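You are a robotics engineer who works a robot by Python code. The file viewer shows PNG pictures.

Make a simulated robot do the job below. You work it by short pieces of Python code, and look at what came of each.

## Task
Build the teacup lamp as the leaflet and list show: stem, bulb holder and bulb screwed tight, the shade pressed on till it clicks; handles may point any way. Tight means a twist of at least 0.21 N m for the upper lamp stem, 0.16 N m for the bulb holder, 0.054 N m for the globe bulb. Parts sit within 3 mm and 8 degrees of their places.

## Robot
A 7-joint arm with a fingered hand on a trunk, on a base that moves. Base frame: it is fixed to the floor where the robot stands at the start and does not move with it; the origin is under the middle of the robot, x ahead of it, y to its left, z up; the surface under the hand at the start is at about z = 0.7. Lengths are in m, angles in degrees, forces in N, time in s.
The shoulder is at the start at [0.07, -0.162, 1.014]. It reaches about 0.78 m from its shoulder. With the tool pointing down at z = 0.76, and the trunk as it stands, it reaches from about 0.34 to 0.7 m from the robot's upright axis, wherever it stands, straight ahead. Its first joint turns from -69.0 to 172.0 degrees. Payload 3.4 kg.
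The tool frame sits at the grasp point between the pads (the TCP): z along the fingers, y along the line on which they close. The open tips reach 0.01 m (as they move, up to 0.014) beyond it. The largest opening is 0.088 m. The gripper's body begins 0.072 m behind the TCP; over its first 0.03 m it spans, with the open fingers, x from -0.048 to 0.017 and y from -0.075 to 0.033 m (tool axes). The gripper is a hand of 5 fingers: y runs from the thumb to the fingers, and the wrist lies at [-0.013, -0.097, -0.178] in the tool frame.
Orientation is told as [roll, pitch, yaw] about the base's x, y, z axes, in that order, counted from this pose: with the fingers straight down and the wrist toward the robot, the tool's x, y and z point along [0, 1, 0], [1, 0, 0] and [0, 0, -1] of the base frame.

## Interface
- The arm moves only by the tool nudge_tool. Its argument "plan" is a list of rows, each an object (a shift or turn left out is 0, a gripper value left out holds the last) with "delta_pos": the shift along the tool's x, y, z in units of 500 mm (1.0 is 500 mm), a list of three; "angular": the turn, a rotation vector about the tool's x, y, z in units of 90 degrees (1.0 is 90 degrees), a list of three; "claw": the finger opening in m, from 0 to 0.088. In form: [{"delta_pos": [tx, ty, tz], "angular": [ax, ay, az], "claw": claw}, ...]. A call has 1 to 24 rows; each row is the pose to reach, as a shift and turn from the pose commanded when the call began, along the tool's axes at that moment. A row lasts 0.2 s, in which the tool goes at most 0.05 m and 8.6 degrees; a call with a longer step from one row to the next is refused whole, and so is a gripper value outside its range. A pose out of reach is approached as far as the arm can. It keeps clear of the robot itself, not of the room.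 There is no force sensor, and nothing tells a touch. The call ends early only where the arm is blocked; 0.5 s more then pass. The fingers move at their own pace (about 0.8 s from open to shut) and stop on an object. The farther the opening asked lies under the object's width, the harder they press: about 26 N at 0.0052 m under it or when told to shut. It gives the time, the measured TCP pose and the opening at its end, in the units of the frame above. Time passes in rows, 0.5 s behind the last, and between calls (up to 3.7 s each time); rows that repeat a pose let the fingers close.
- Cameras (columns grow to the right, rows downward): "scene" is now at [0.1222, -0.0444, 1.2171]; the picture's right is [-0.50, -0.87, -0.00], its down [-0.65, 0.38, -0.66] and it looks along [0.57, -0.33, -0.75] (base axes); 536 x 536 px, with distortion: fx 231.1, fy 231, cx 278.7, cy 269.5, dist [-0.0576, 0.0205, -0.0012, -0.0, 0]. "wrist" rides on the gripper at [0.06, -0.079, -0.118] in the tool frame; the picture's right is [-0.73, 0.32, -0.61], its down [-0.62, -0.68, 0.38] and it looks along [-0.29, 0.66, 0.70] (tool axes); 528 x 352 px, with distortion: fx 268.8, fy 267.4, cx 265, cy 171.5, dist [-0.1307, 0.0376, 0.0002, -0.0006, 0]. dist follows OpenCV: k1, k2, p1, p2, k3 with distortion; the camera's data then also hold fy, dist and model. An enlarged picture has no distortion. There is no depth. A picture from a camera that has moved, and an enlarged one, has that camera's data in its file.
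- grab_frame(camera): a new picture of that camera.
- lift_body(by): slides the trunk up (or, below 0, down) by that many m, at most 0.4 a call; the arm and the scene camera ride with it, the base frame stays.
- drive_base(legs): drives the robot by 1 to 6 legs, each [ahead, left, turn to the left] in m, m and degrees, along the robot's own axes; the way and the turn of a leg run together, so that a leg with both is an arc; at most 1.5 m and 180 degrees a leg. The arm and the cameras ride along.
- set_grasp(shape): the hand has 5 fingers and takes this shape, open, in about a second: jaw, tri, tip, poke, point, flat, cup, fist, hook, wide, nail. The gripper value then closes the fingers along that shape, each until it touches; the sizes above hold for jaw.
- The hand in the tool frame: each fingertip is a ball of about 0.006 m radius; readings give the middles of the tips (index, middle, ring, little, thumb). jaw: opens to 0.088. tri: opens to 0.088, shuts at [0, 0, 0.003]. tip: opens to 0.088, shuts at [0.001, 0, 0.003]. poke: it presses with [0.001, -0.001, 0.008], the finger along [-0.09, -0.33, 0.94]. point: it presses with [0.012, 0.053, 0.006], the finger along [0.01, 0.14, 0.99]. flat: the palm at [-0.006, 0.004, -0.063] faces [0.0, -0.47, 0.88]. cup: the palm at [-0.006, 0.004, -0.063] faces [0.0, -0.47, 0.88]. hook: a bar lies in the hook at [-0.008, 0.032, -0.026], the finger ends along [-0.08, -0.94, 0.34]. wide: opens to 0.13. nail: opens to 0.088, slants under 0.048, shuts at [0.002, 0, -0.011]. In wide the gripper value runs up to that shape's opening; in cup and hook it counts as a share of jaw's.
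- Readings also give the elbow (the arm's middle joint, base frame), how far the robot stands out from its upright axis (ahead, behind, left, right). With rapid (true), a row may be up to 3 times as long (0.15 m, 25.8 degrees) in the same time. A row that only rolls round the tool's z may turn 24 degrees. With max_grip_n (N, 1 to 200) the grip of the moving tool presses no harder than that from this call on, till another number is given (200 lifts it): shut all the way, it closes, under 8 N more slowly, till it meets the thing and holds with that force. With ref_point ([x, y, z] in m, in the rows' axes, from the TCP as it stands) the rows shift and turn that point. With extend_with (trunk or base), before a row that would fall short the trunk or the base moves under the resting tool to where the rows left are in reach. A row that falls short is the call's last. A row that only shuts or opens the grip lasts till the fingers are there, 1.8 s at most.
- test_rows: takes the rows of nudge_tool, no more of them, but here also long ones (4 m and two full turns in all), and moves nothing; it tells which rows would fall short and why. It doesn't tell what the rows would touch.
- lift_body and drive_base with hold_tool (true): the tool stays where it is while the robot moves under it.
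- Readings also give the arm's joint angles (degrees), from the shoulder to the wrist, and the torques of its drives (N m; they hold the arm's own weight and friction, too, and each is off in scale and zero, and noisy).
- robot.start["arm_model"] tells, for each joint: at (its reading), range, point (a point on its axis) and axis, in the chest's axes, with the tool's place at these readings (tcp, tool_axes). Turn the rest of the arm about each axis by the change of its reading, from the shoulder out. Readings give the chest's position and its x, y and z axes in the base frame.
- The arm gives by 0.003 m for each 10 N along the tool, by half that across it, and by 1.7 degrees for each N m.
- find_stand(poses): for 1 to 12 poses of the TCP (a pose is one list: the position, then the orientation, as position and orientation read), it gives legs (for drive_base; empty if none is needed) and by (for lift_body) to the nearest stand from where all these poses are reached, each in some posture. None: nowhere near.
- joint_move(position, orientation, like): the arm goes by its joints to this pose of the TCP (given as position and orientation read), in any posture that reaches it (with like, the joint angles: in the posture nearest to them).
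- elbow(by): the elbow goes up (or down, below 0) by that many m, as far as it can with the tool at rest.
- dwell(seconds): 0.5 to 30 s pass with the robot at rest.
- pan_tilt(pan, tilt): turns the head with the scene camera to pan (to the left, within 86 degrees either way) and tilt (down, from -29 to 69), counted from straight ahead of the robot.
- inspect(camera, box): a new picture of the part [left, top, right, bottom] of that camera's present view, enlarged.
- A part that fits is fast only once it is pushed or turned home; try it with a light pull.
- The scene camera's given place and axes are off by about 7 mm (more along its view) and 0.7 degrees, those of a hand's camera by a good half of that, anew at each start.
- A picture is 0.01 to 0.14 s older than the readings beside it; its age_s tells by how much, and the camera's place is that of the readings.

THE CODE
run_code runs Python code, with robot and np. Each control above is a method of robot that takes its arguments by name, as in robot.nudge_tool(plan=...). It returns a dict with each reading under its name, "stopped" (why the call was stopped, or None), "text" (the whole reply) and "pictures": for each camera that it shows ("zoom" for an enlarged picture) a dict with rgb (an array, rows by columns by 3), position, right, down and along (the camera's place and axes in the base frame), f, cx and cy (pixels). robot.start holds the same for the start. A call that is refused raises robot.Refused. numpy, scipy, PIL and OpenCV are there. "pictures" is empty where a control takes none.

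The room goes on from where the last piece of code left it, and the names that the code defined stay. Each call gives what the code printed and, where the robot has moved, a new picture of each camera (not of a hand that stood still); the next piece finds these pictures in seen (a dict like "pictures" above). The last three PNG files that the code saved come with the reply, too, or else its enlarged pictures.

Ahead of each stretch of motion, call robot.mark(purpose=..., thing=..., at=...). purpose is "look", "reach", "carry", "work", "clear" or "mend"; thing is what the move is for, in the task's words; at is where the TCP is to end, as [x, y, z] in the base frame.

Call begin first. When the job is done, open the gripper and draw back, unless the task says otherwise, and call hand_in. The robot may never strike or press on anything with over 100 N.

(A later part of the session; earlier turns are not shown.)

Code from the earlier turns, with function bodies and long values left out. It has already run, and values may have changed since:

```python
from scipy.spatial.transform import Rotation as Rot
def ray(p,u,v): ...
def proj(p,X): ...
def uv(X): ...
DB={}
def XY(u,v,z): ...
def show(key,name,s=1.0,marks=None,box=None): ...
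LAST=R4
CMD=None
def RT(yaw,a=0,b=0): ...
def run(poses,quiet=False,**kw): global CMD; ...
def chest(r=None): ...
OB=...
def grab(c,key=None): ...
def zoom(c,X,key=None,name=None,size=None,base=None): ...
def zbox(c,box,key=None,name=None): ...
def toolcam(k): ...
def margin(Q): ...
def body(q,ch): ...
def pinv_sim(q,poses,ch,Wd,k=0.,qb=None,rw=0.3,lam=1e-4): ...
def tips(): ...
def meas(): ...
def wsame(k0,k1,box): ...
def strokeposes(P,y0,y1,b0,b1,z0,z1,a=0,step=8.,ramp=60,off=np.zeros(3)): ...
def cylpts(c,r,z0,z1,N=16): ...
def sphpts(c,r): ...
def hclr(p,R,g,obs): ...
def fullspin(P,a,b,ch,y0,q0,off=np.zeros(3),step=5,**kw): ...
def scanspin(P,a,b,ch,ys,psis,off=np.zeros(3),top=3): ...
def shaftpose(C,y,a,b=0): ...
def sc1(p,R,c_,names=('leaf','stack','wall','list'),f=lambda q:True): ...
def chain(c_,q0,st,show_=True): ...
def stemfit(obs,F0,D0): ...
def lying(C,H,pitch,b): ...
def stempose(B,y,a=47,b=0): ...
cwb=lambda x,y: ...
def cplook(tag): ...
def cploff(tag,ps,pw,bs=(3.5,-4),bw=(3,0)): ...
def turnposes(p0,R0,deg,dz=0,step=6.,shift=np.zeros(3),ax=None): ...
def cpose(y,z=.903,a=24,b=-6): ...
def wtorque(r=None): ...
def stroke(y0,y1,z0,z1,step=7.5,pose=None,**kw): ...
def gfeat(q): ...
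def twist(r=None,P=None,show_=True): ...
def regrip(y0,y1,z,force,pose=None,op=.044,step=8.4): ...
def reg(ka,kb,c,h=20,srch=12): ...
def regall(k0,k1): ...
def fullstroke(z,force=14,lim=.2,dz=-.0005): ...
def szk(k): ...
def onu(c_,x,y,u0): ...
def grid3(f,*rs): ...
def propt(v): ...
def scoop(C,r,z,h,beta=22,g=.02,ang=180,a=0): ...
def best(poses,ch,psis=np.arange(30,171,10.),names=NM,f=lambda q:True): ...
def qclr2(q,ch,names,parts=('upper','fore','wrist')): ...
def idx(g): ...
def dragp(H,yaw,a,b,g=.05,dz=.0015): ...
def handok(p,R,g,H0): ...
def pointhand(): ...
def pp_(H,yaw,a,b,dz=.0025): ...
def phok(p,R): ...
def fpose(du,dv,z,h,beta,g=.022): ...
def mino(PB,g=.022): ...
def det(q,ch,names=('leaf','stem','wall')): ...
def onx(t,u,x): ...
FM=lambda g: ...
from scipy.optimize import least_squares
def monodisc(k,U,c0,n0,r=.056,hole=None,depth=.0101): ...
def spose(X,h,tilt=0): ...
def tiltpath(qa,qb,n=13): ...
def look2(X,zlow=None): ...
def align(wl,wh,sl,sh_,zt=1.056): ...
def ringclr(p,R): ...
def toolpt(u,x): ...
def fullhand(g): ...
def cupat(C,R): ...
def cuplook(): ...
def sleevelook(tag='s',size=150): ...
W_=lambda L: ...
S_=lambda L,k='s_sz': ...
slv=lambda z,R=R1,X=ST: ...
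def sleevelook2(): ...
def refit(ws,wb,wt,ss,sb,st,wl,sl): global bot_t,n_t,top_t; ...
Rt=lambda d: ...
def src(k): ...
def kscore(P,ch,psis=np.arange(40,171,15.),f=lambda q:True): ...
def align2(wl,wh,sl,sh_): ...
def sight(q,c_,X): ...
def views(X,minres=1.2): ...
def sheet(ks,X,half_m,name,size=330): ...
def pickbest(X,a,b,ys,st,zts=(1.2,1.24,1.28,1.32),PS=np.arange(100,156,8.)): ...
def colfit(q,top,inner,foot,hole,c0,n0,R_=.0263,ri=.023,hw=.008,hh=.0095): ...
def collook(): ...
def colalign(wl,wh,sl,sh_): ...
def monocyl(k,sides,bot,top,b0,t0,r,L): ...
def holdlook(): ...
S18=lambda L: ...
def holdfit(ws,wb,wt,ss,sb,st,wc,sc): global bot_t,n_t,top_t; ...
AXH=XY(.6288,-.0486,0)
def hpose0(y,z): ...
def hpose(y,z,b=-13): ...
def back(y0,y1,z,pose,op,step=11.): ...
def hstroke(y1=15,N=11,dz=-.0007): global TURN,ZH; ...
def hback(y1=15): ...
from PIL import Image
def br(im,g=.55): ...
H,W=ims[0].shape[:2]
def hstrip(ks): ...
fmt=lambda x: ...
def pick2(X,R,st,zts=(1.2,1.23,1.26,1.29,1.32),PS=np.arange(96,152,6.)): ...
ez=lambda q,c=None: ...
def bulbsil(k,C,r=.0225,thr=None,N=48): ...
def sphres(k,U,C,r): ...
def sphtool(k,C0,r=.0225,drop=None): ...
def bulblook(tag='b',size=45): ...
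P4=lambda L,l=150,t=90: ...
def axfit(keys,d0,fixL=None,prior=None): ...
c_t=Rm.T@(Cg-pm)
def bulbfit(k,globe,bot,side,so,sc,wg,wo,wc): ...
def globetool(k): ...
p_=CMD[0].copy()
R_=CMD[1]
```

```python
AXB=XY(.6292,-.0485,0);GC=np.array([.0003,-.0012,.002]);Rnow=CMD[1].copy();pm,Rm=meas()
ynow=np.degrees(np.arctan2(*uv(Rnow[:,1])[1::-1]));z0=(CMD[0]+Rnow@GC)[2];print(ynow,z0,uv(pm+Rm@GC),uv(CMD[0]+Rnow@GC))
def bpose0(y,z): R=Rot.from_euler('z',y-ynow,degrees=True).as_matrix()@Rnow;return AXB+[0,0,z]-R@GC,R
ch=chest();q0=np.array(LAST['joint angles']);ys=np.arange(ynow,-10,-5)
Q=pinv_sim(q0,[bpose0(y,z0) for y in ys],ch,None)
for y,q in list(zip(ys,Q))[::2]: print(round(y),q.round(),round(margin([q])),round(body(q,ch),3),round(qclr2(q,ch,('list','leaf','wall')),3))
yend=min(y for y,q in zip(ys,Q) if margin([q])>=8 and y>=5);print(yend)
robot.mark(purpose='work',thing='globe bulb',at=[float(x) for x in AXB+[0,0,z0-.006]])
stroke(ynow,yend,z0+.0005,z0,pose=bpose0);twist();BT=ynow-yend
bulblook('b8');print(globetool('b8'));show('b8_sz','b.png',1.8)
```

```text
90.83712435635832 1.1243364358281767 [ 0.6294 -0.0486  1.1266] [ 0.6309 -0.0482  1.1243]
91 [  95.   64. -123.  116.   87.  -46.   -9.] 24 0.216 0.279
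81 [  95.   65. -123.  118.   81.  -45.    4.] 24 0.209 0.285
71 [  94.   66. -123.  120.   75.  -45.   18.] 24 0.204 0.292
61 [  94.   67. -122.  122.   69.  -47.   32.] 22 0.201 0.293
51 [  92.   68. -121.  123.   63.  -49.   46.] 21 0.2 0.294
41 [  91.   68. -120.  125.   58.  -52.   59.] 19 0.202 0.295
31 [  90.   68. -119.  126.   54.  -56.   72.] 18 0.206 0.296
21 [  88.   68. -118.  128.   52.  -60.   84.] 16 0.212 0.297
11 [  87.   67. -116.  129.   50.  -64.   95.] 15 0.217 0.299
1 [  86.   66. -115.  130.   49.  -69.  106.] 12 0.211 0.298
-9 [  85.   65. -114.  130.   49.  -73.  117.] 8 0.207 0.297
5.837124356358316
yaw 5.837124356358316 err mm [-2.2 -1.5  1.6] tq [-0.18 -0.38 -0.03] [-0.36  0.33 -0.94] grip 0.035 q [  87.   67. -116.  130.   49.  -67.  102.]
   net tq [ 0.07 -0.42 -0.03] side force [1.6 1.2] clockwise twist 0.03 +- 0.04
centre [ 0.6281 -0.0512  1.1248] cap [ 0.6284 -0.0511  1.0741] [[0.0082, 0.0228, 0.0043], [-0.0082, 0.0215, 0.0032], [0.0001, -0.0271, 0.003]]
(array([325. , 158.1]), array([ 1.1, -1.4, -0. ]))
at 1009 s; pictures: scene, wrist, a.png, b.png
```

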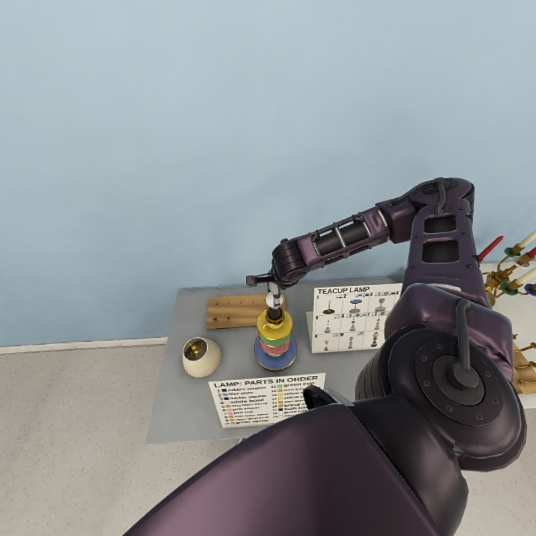

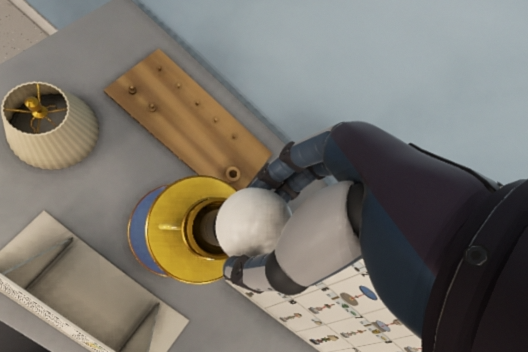

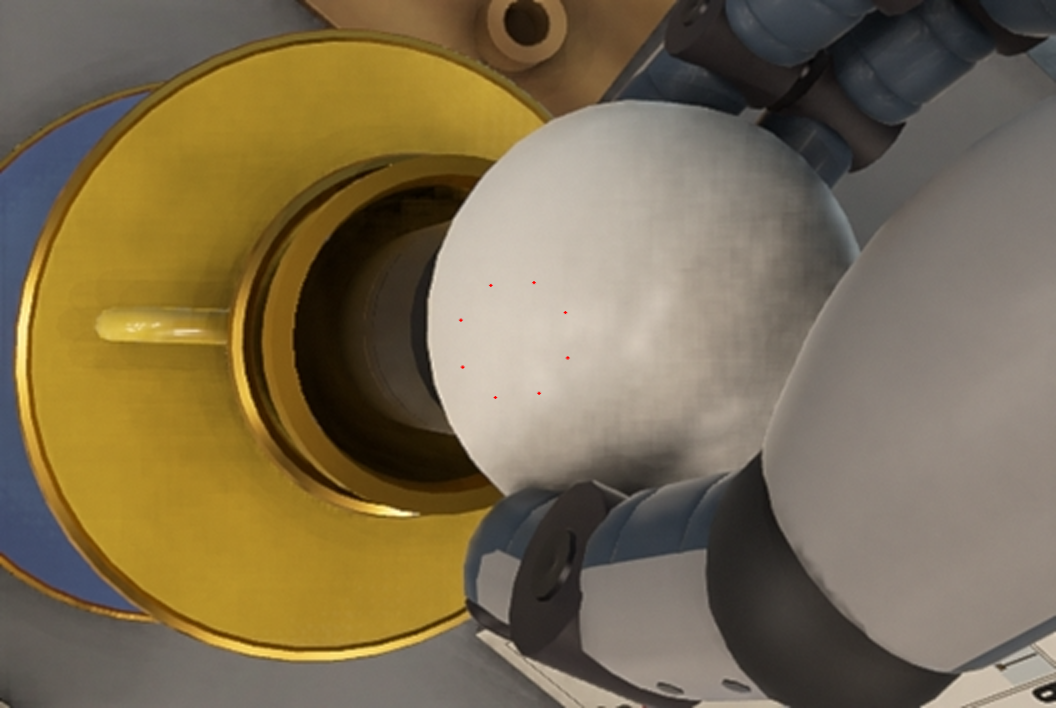

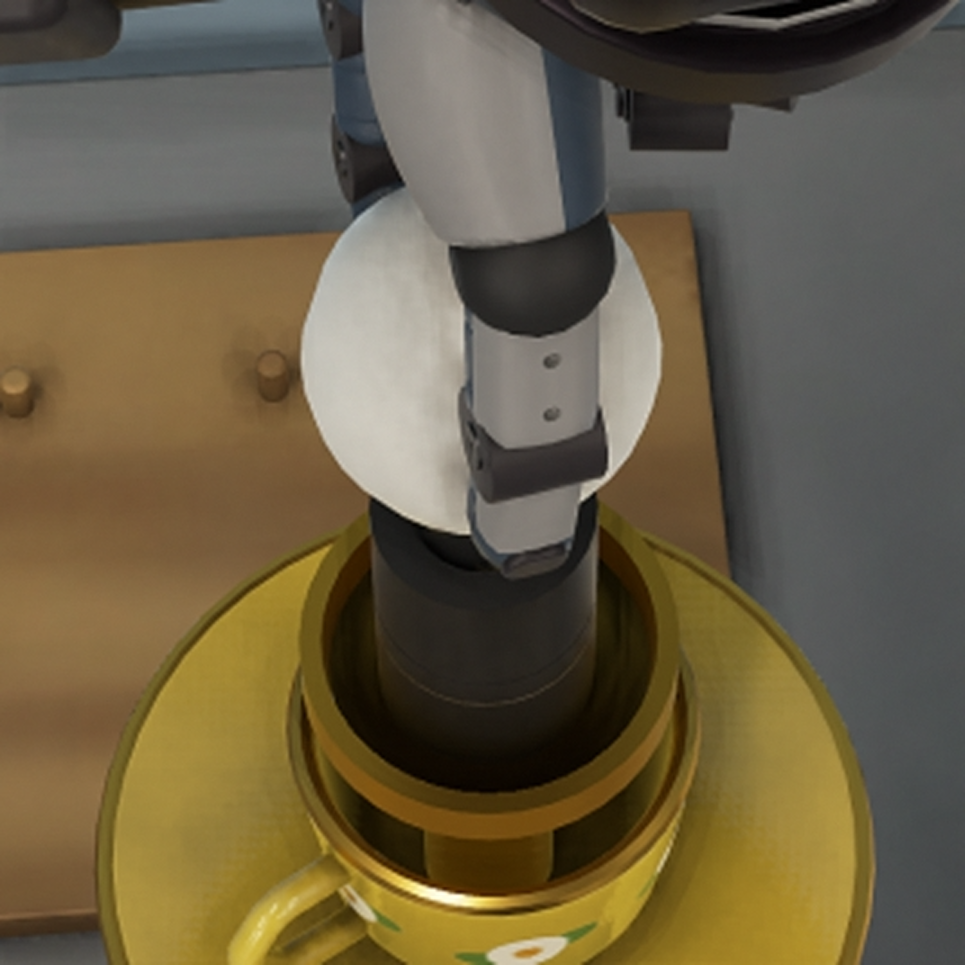

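```python
AXB=XY(.6295,-.0483,0);GC=np.array([.0003,-.0010,.002]);HELD=None
def bpose(y,z,b=-21): R=RT(y,2,b);return AXB+[0,0,z]-R@GC,R
ch=chest();q0=np.array(LAST['joint angles']);ys=np.arange(5,290,5.)
Q=pinv_sim(q0,[bpose(y,1.125) for y in ys],ch,None);Q2=pinv_sim(Q[0],[bpose(5,1.117)],ch,None);Q2=pinv_sim(Q2[-1],[bpose(y,1.117) for y in ys],ch,None)
for y,q,q2 in list(zip(ys,Q,Q2))[::3]: print(round(y),q.round(),round(margin([q])),round(margin([q2])),round(body(q,ch),3),round(qclr2(q,ch,('list','leaf','wall')),3))
print(hclr(*bpose(100,1.117),.06,{'s':OB['stack']}))
```

```text
5 [  88.   64. -116.  127.   54.  -68.   99.] 13 13 0.221 0.302
20 [  90.   65. -118.  126.   56.  -63.   82.] 18 18 0.217 0.3
35 [  91.   66. -119.  125.   59.  -58.   65.] 19 20 0.205 0.299
50 [  93.   65. -121.  123.   63.  -53.   47.] 21 21 0.199 0.299
65 [  94.   65. -122.  122.   69.  -50.   29.] 22 23 0.198 0.298
80 [  96.   63. -124.  120.   76.  -48.    9.] 23 22 0.202 0.292
95 [  96.   62. -124.  118.   84.  -48.  -10.] 23 21 0.212 0.285
110 [  96.   61. -124.  116.   90.  -49.  -28.] 23 21 0.226 0.28
125 [  96.   59. -124.  115.   94.  -52.  -45.] 23 22 0.242 0.276
140 [  96.   58. -123.  114.   98.  -55.  -60.] 24 22 0.247 0.275
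155 [  96.   56. -123.  113.   99.  -59.  -74.] 22 22 0.241 0.276
170 [  96.   54. -123.  113.   99.  -63.  -88.] 18 20 0.237 0.278
185 [  96.   53. -123.  114.   99.  -66. -100.] 15 17 0.235 0.283
200 [  96.   52. -124.  115.   97.  -69. -112.] 12 14 0.228 0.289
215 [  97.   51. -125.  116.   94.  -71. -124.] 10 11 0.224 0.297
230 [  98.   51. -126.  118.   91.  -73. -135.] 8 10 0.224 0.299
245 [  98.   50. -128.  119.   87.  -75. -147.] 6 8 0.227 0.298
260 [  99.   50. -129.  121.   82.  -75. -159.] 6 8 0.231 0.297
275 [ 101.   50. -131.  123.   77.  -75. -171.] 1 2 0.224 0.297
{'s': 0.018529695166396333, 'wall': 0.280247658112932, 'floor': 0.38731173695208776}
at 1009 s; pictures: none, as the robot has not moved
```

```python
YS,YE,OPB=235,5,.058;ZB=1.1252;NB=3.5;LOGB=[]
def bshot(k):
    grab('scene','bs%d'%k);zoom('scene',AXH+[0,0,1.10],'bz%d'%k,base=DB['bs%d'%k],size=45);grab('wrist','bw%d_w'%k);zbox('wrist',[150,170,320,290],'bw%d_wz'%k);print('   globe in tool',globetool('bw%d'%k)[1],'z',round((meas()[0]+meas()[1]@GC)[2],4))
def bback(y=YE,first=None):
    run([(*(first or bpose(y,ZB)),OPB)],max_grip_n=200,quiet=True);back(y,YS,ZB,bpose,OPB)
def bclose():
    run([(*bpose(YS,ZB),0.0)],max_grip_n=NB,quiet=True)
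    if LAST['grip_width']>.045: print('again',LAST['grip_width']);run([(*bpose(YS,ZB),0.0)],quiet=True)
    print('grip',LAST['grip_width'],'t',LAST['time']);twist()
def bstroke(y0,y1,dz):
    global ZB,BT
    stroke(y0,y1,ZB,ZB+dz,pose=bpose);ZB+=dz;BT+=y0-y1;return twist()
bshot(0)
bback(first=CMD);twist();bclose();bstroke(YS,YE,-.001);bshot(1)
def bstrip(ks):
    ims=[DB['bz%d'%k]['rgb'] for k in ks];cr=[br(im[int(H*.15):int(H*.85),int(W*.27):int(W*.75)],.7) for im in ims]
    out=np.hstack(cr);Image.fromarray(out).resize((out.shape[1]*2,out.shape[0]*2),Image.BICUBIC).save('a.png')
bstrip((0,1))
```

```text
globe in tool [ 1.1 -1.4 -0.1] z 1.1258
   net tq [ 0.13 -0.11 -0.02] side force [ 0.7 -0.6] clockwise twist -0.02 +- 0.04
grip 0.037 t 1017.3
   net tq [-0.1   0.31 -0.07] side force [-0.2  1.6] clockwise twist -0.03 +- 0.04
yaw 5 err mm [-0.3 -0.1  0.9] tq [-0.32 -0.24 -0.05] [-0.35  0.28 -0.96] grip 0.0352 q [  83.   64. -112.  127.   52.  -69.   98.]
   net tq [-0.11 -0.26 -0.05] side force [1.4 0.1] clockwise twist -0.02 +- 0.04
   globe in tool [ 0.4 -3.   1.5] z 1.1251
at 1025 s; pictures: scene, wrist, a.png
```

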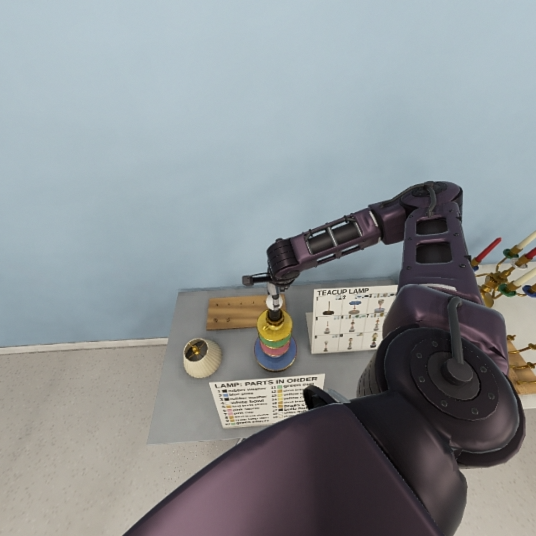

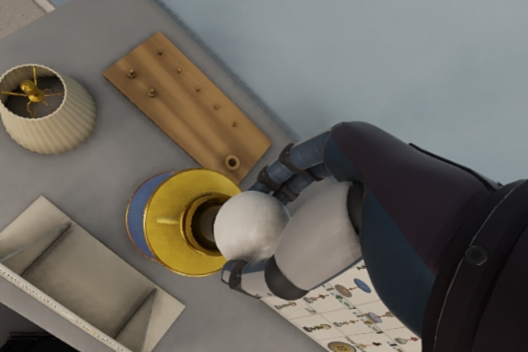

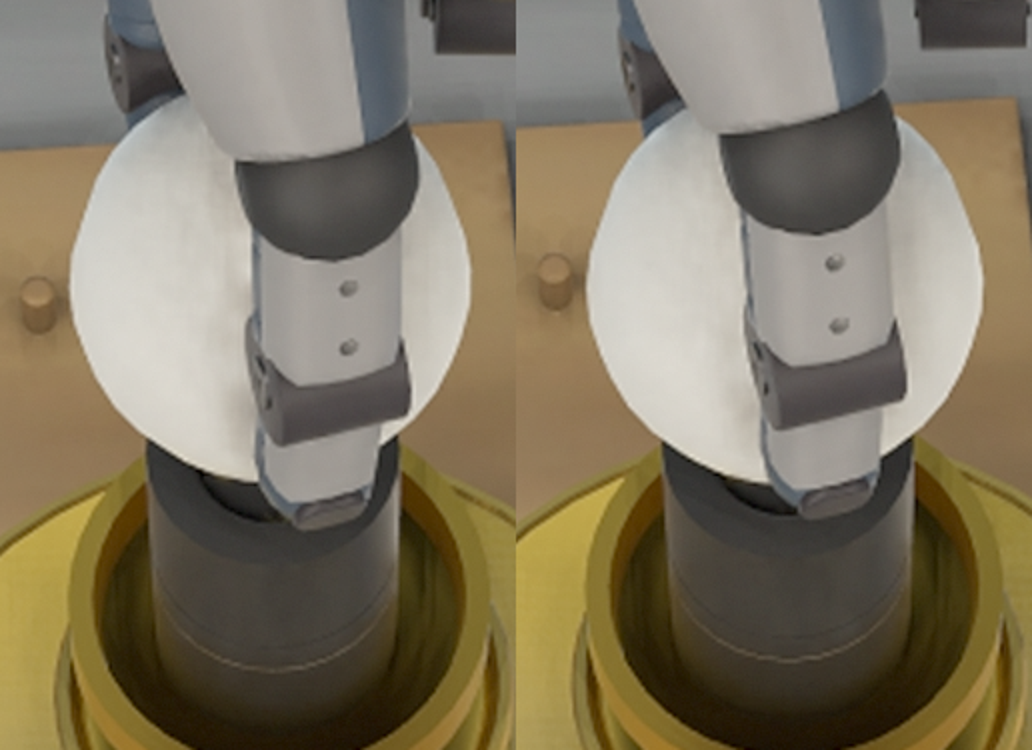

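```python
print(LAST['chest position'])
ZB=1.1237
bback(first=CMD);twist();bclose();tw=bstroke(YS,120,-.001)
if tw<.1: tw=bstroke(120,YE,-.001)
bshot(2);bstrip((0,1,2));print(BT,ZB,LAST['chest position'])
```

```text
[0.1693, -0.1148, 1.4569]
   net tq [ 0.08 -0.09  0.02] side force [ 0.3 -0.5] clockwise twist 0.01 +- 0.04
grip 0.0371 t 1032.4
   net tq [-0.24  0.16 -0.01] side force [-1.2  0.9] clockwise twist -0.00 +- 0.04
yaw 120 err mm [-2.9 -0.2 -0.4] tq [-0.35 -0.05 -0.05] [-0.46 -0.2  -0.96] grip 0.0358 q [  93.   60. -123.  115.   91.  -50.  -39.]
   net tq [-0.5  -0.2  -0.05] side force [-0.1  3.1] clockwise twist 0.04 +- 0.05
yaw 5 err mm [-0.  -0.4  0.6] tq [-0.05 -0.42 -0.01] [-0.37  0.28 -0.96] grip 0.0362 q [  85.   64. -115.  127.   51.  -68.  100.]
   net tq [ 0.16 -0.43 -0.01] side force [1.5 1.6] clockwise twist 0.07 +- 0.04
   globe in tool [ 0.8 -2.6  0.9] z 1.1223
545.0 1.1217000000000001 [0.1707, -0.1138, 1.4562]
at 1040 s; pictures: scene, wrist, a.png
```

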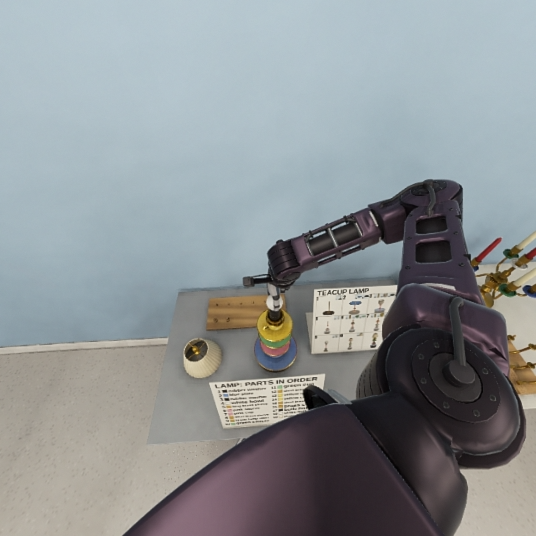

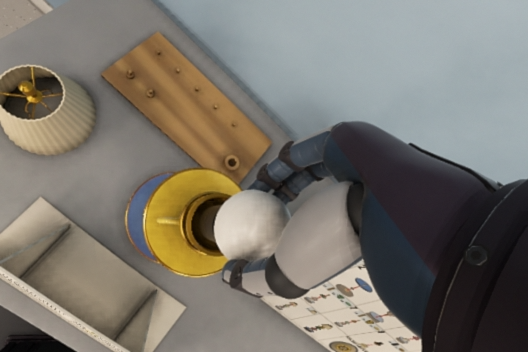

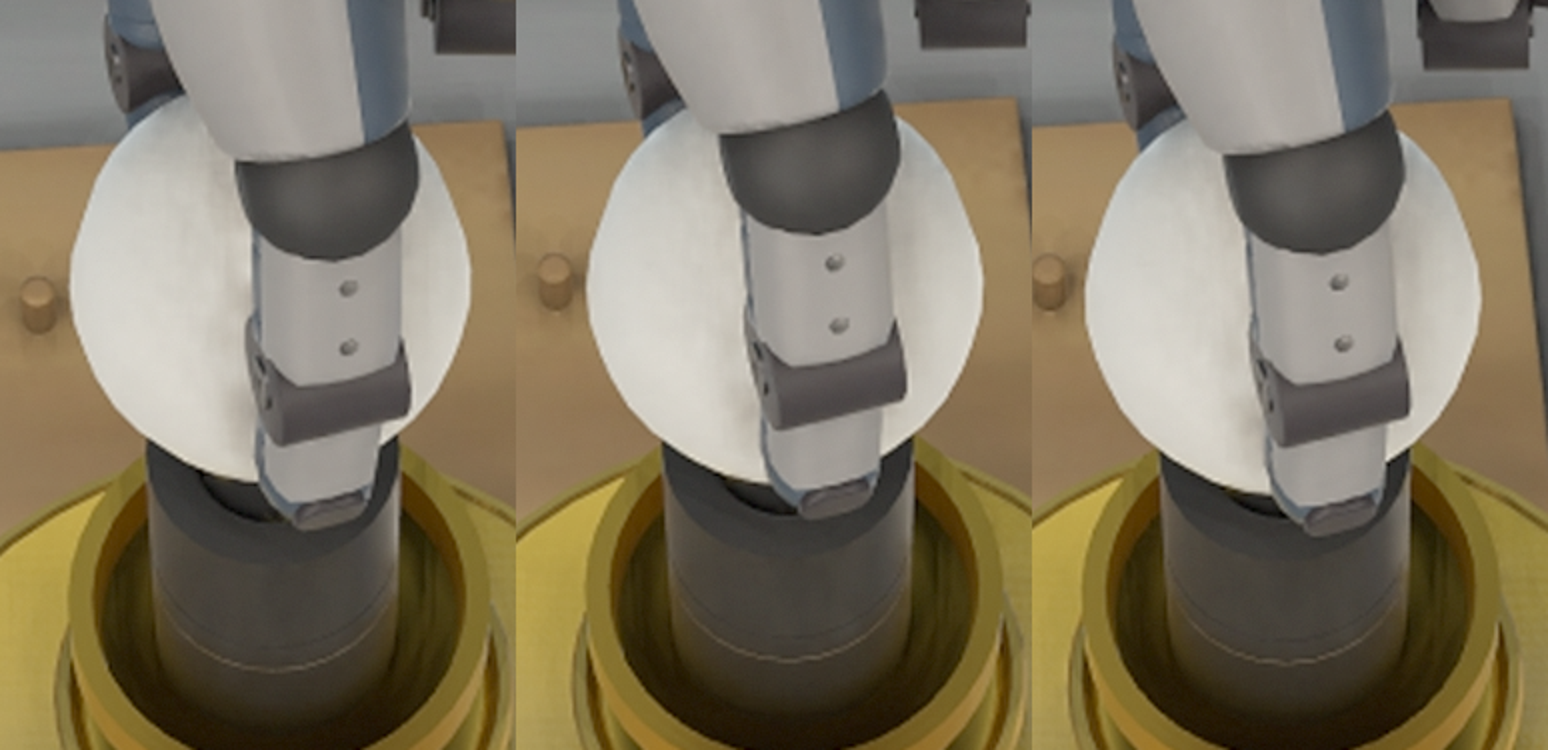

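```python
ZB=1.1215
bback(first=CMD);twist();bclose();tw=bstroke(YS,120,-.001)
if tw<.11: tw=bstroke(120,YE,-.001)
bshot(3);bstrip((1,2,3));print(BT,ZB,LAST['chest position'])
```

```text
net tq [ 0.16 -0.03 -0.06] side force [ 1.  -0.2] clockwise twist -0.05 +- 0.04
grip 0.0355 t 1048.0
   net tq [-0.03  0.12 -0.04] side force [-0.   0.6] clockwise twist -0.02 +- 0.04
yaw 120 err mm [-1.7  1.8 -0.8] tq [-0.39 -0.2  -0.11] [-0.47 -0.19 -0.96] grip 0.0353 q [  93.   59. -123.  115.   90.  -50.  -38.]
   net tq [-0.53 -0.35 -0.11] side force [-0.7  3.4] clockwise twist -0.03 +- 0.05
yaw 5 err mm [-0.4  0.2  2. ] tq [-0.01 -0.59 -0.07] [-0.37  0.28 -0.96] grip 0.0341 q [  84.   64. -115.  127.   51.  -68.  100.]
   net tq [ 0.2  -0.61 -0.07] side force [2.2 2.4] clockwise twist 0.04 +- 0.04
   globe in tool [ 0.9 -3.1  1. ] z 1.1215
775.0 1.1195000000000002 [0.1715, -0.115, 1.4569]
at 1056 s; pictures: scene, wrist, a.png
```

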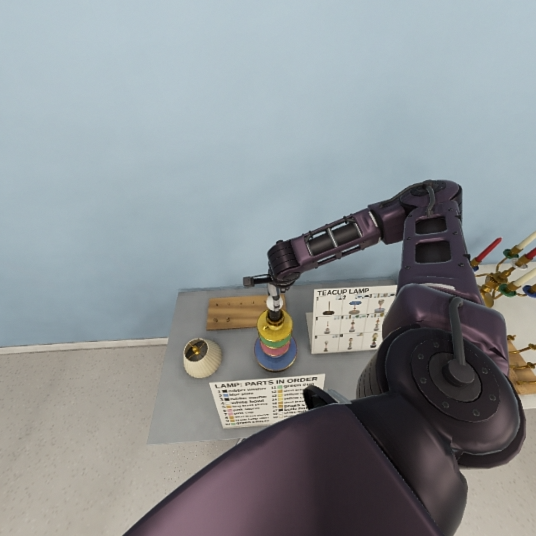

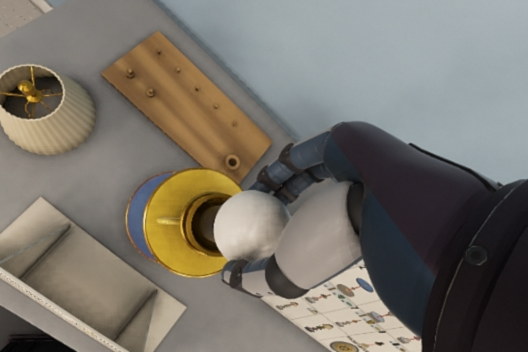

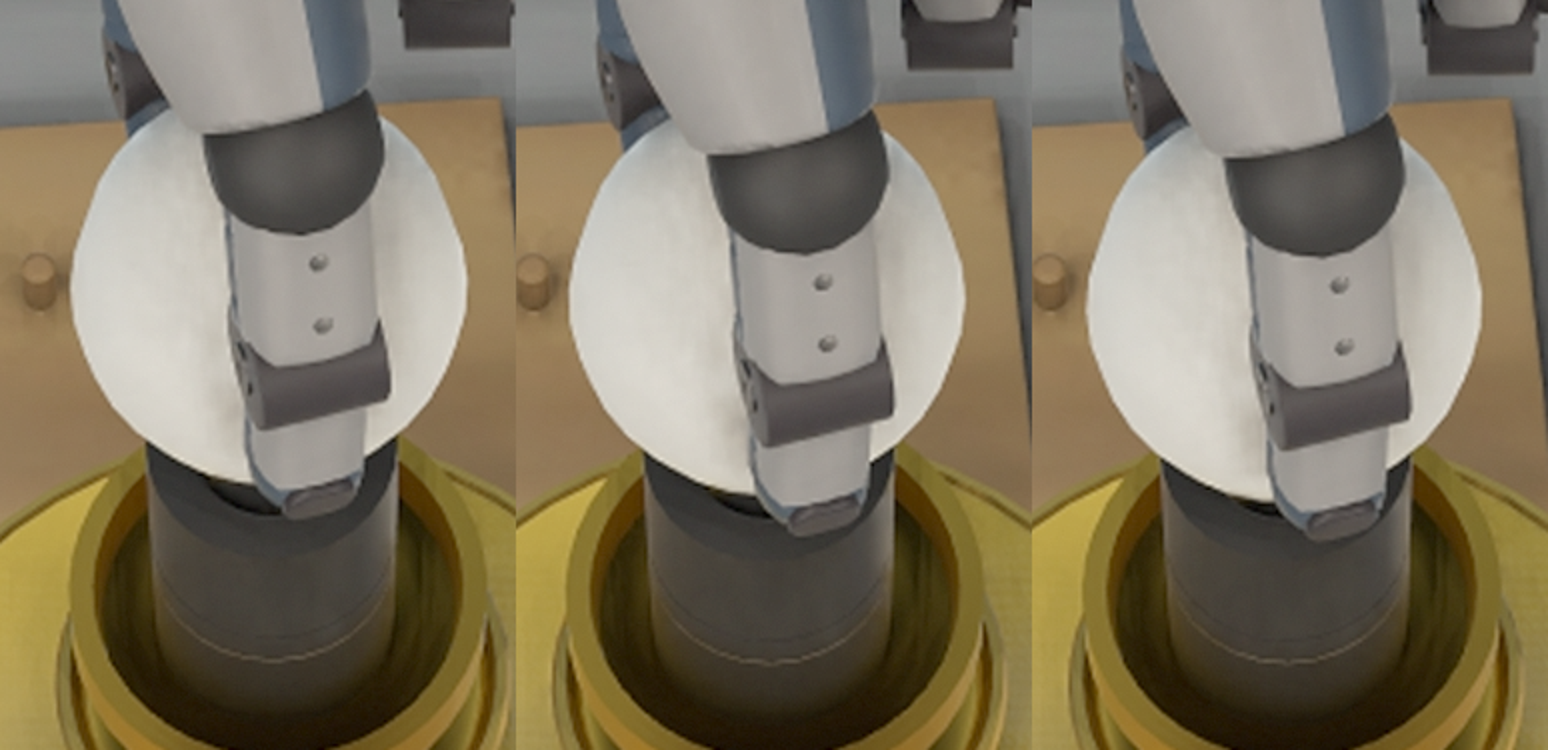

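```python
ZB=1.1197
bback(first=CMD);twist();bclose();y=YS
for y1 in (160,85,YE):
    tw=bstroke(y,y1,-.0005);y=y1
    if tw>.11: break
bshot(4);bstrip((2,3,4));print(y,BT,ZB,LAST['chest position'])
```

```text
net tq [ 0.04  0.05 -0.05] side force [0.3 0.2] clockwise twist -0.04 +- 0.04
grip 0.0367 t 1063.4
   net tq [-0.02  0.01 -0.06] side force [0.1 0.1] clockwise twist -0.06 +- 0.04
yaw 160 err mm [-2.8 -1.8  0.5] tq [ 0.18 -0.01  0.03] [-0.48 -0.27 -0.96] grip 0.0357 q [  93.   55. -123.  113.   97.  -59.  -78.]
   net tq [-0.02 -0.01  0.03] side force [-0.2  0.2] clockwise twist 0.04 +- 0.05
yaw 85 err mm [-1.8  0.1 -0.9] tq [-0.4 -0.1 -0.1] [-0.46 -0.   -0.96] grip 0.0354 q [  93.   62. -124.  119.   76.  -46.    5.]
   net tq [-0.43 -0.34 -0.1 ] side force [1.4 2.6] clockwise twist -0.00 +- 0.05
yaw 5 err mm [-0.4 -0.2  0.4] tq [-0.26 -0.49  0.01] [-0.38  0.28 -0.96] grip 0.0353 q [  84.   64. -115.  126.   51.  -68.  100.]
   net tq [-0.05 -0.51  0.01] side force [2.3 0.8] clockwise twist 0.08 +- 0.04
   globe in tool [ 0.5 -3.3  0.5] z 1.1186
5 1005.0 1.1182 [0.1713, -0.1145, 1.4561]
at 1072 s; pictures: scene, wrist, a.png
```

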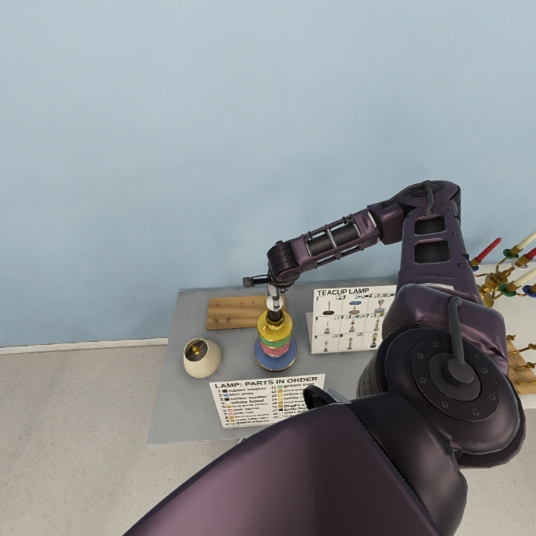

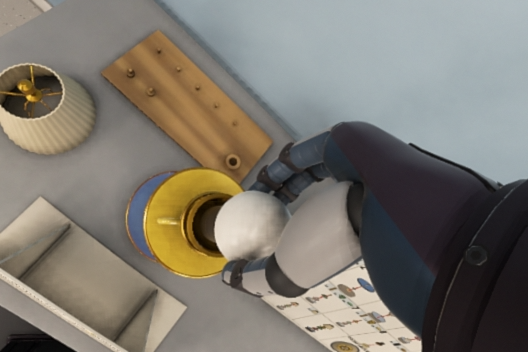

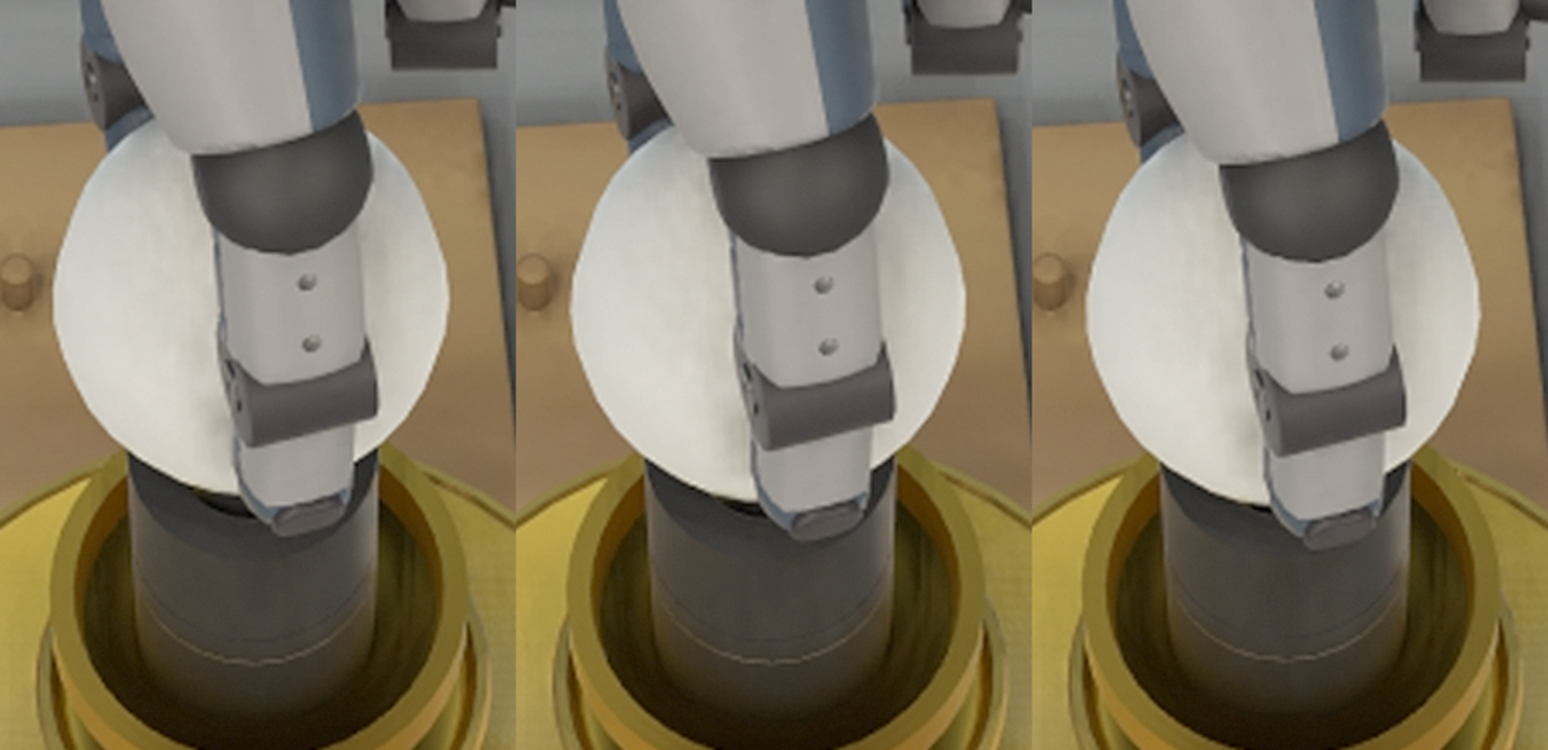

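```python
ZB=1.1178
bback(first=CMD);twist();bclose();y=YS
for y1 in (160,85,YE):
    tw=bstroke(y,y1,-.0005);y=y1
    if tw>.11: break
bshot(5);bstrip((3,4,5));print(y,BT,ZB,LAST['chest position'])
```

```text
net tq [-0.02 -0.14 -0.03] side force [-0.  -0.7] clockwise twist -0.05 +- 0.04
grip 0.0362 t 1079.1
   net tq [-0.05  0.08 -0.02] side force [-0.2  0.4] clockwise twist -0.01 +- 0.04
yaw 160 err mm [-2.5 -1.1  0.1] tq [-0.28  0.1  -0.05] [-0.49 -0.27 -0.96] grip 0.0358 q [  93.   54. -123.  112.   97.  -59.  -78.]
   net tq [-0.48  0.1  -0.05] side force [-0.7  2.6] clockwise twist 0.02 +- 0.05
yaw 85 err mm [-0.5  0.4  1.1] tq [-0.14 -0.04  0.08] [-0.47 -0.01 -0.96] grip 0.0349 q [  92.   62. -123.  118.   76.  -46.    4.]
   net tq [-0.17 -0.27  0.08] side force [0.5 1.9] clockwise twist 0.15 +- 0.05
   globe in tool [ 1.  -2.6 -0.2] z 1.1179
85 1155.0 1.1168 [0.1701, -0.1146, 1.4568]
at 1084 s; pictures: scene, wrist, a.png
```

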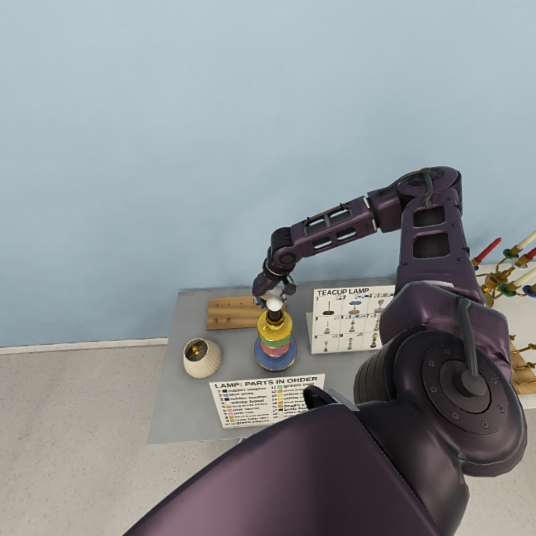

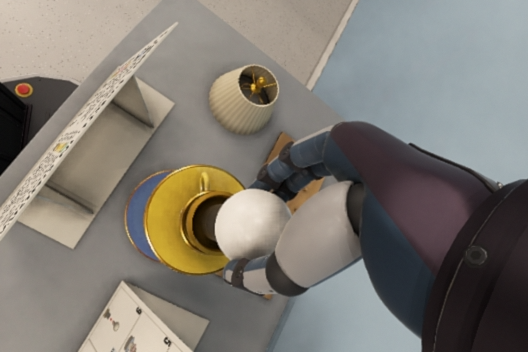

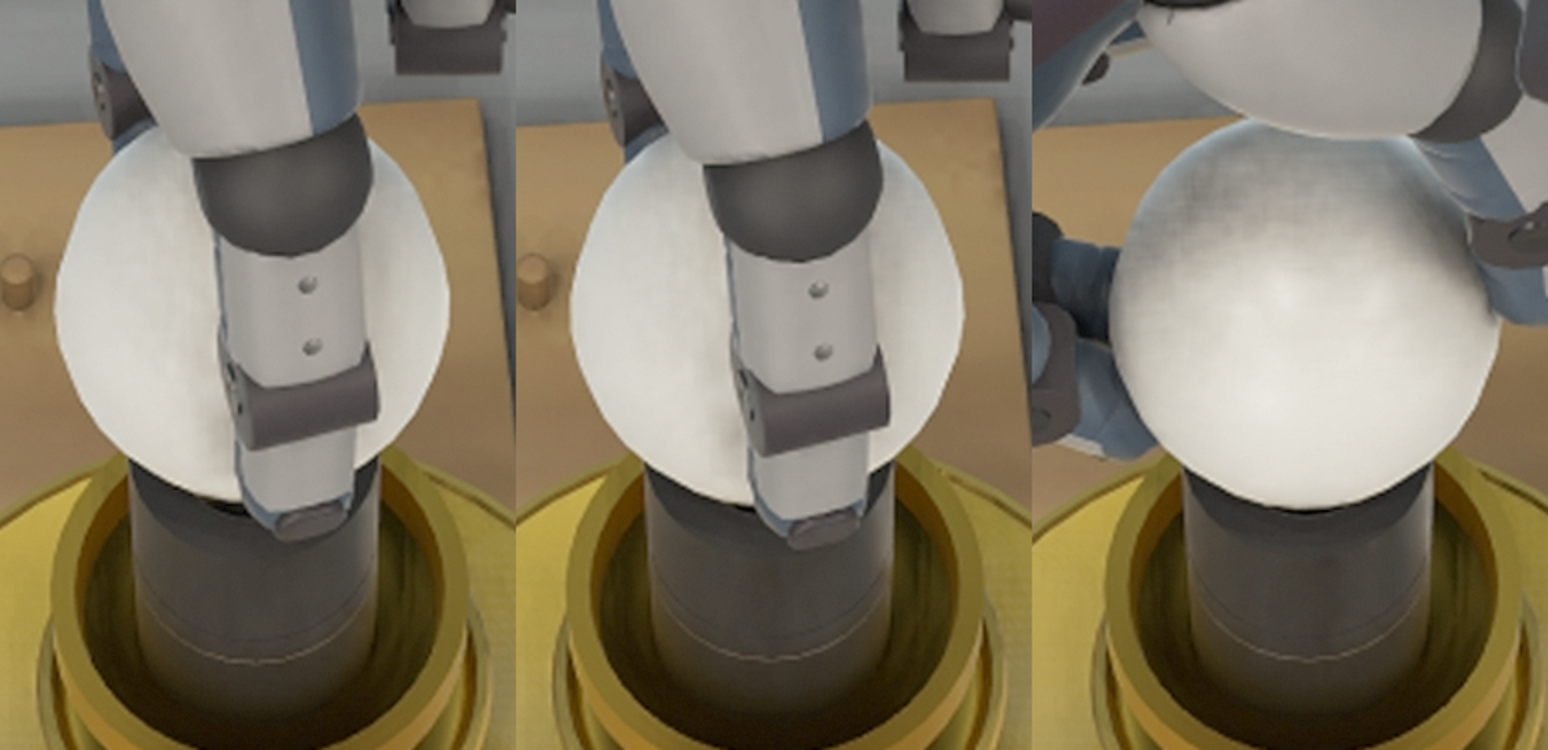

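```python
for i in range(3):
    r=robot.grab_frame(camera='wrist');print(r.get('joint torques'),r.get('time'),list(r.keys())[:30] if i==0 else '')
```

```text
None None ['stopped', 'text', 'taken', 'pictures']
None None 
None None
at 1084 s; pictures: none, as the robot has not moved
```

```python
T_=[];y=85
for y1 in (65,45,25):
    T_.append(bstroke(y,y1,0));y=y1;print(np.array(LAST['fingertips'])[[0,1,4]].round(4).tolist())
    if T_[-1]>.22: break
print(np.round(T_,2));bshot(6);bstrip((4,5,6))
```

```text
yaw 65 err mm [-0.6  0.3  0.9] tq [ 0.01 -0.05  0.06] [-0.44  0.11 -0.96] grip 0.0357 q [  90.   64. -120.  120.   66.  -49.   30.]
   net tq [ 0.05 -0.27  0.06] side force [-0.3  1.3] clockwise twist 0.10 +- 0.05
[[0.0085, 0.0204, 0.0029], [-0.007, 0.0211, 0.0045], [-0.0011, -0.029, 0.0028]]
yaw 45 err mm [ 0.6 -1.3  1.1] tq [-0.02  0.2   0.13] [-0.42  0.22 -0.96] grip 0.0352 q [  88.   65. -119.  123.   58.  -54.   55.]
   net tq [0.1  0.03 0.13] side force [-0.4 -0.1] clockwise twist 0.13 +- 0.04
[[0.0085, 0.0204, 0.0029], [-0.0077, 0.0199, 0.0025], [-0.0011, -0.029, 0.0028]]
yaw 25 err mm [-0.4 -2.7 -0.5] tq [0.13 0.25 0.17] [-0.39  0.27 -0.96] grip 0.0351 q [  85.   65. -116.  125.   53.  -60.   78.]
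   net tq [0.31 0.15 0.17] side force [-1.6  0.2] clockwise twist 0.16 +- 0.04
[[0.0085, 0.0204, 0.0029], [-0.0077, 0.0199, 0.0025], [-0.0025, -0.0293, 0.0029]]
[0.1  0.13 0.16]
   globe in tool [ 2.2 -3.3 -0.1] z 1.1163
at 1088 s; pictures: scene, wrist, a.png
```

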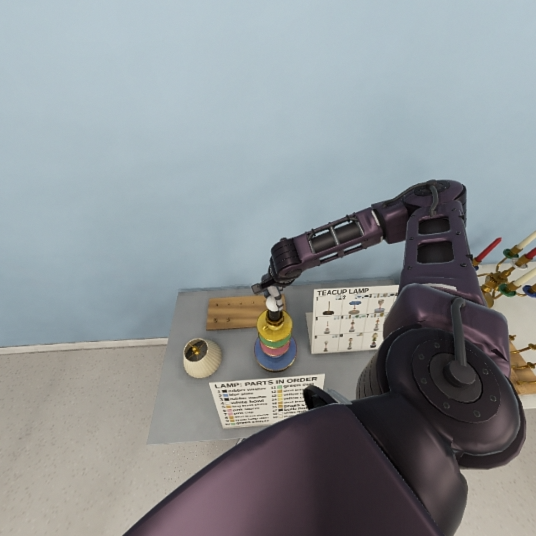

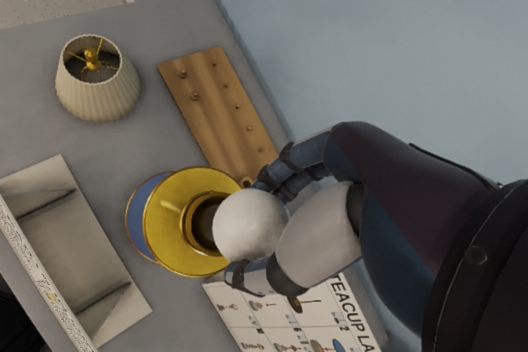

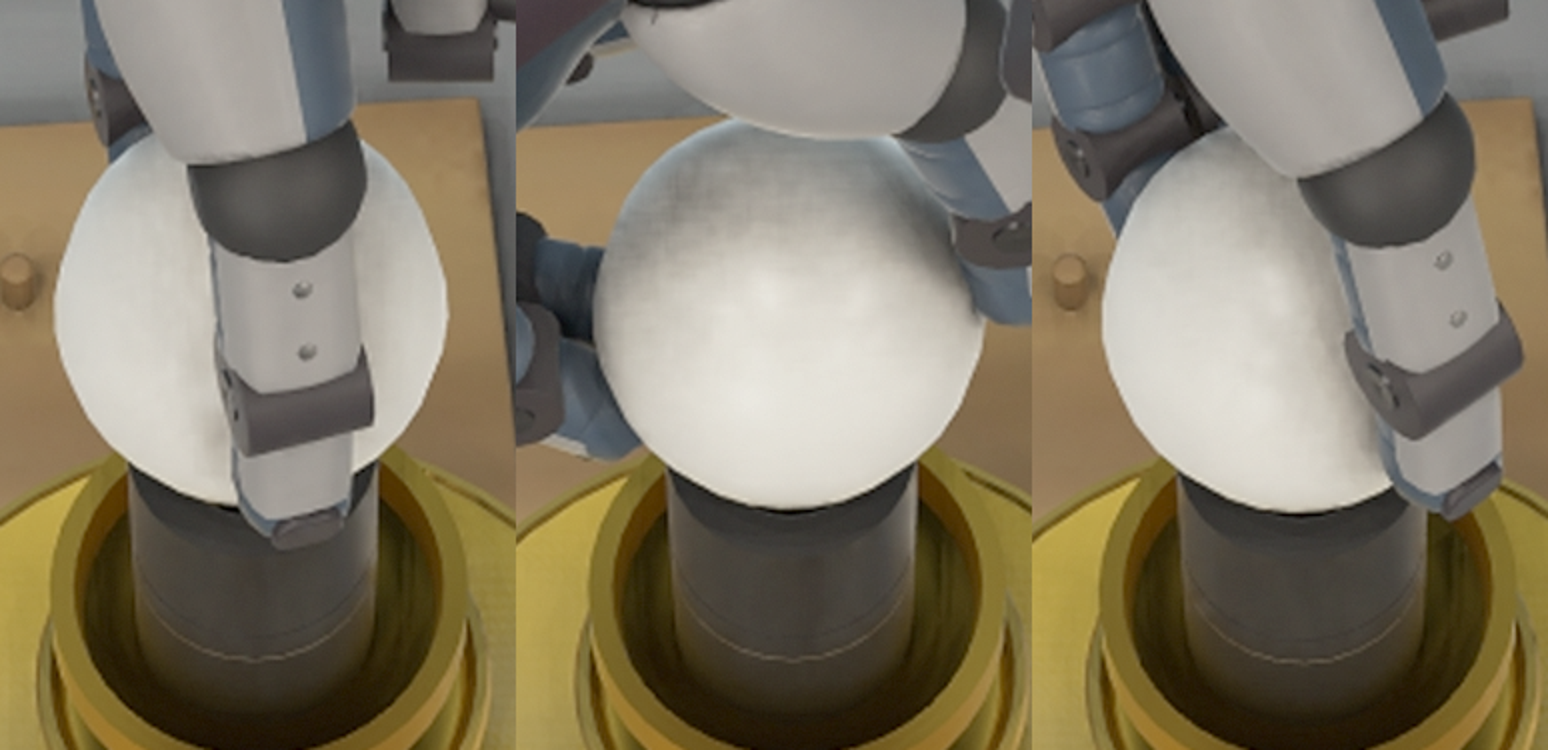

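```python
T_.append(bstroke(25,YE,0));print(np.array(LAST['fingertips'])[[0,1,4]].round(4).tolist());bshot(7);bstrip((4,6,7))
```

```text
yaw 5 err mm [-1.8 -1.9  0.2] tq [0.06 0.11 0.1 ] [-0.37  0.28 -0.96] grip 0.0352 q [  83.   64. -114.  126.   51.  -68.  100.]
   net tq [0.27 0.09 0.1 ] side force [-1.1  0.9] clockwise twist 0.11 +- 0.04
[[0.0085, 0.0204, 0.0029], [-0.0077, 0.0199, 0.0025], [-0.001, -0.0288, 0.0032]]
   globe in tool [ 1.4 -3.1 -0.4] z 1.117
at 1089 s; pictures: scene, wrist, a.png
```

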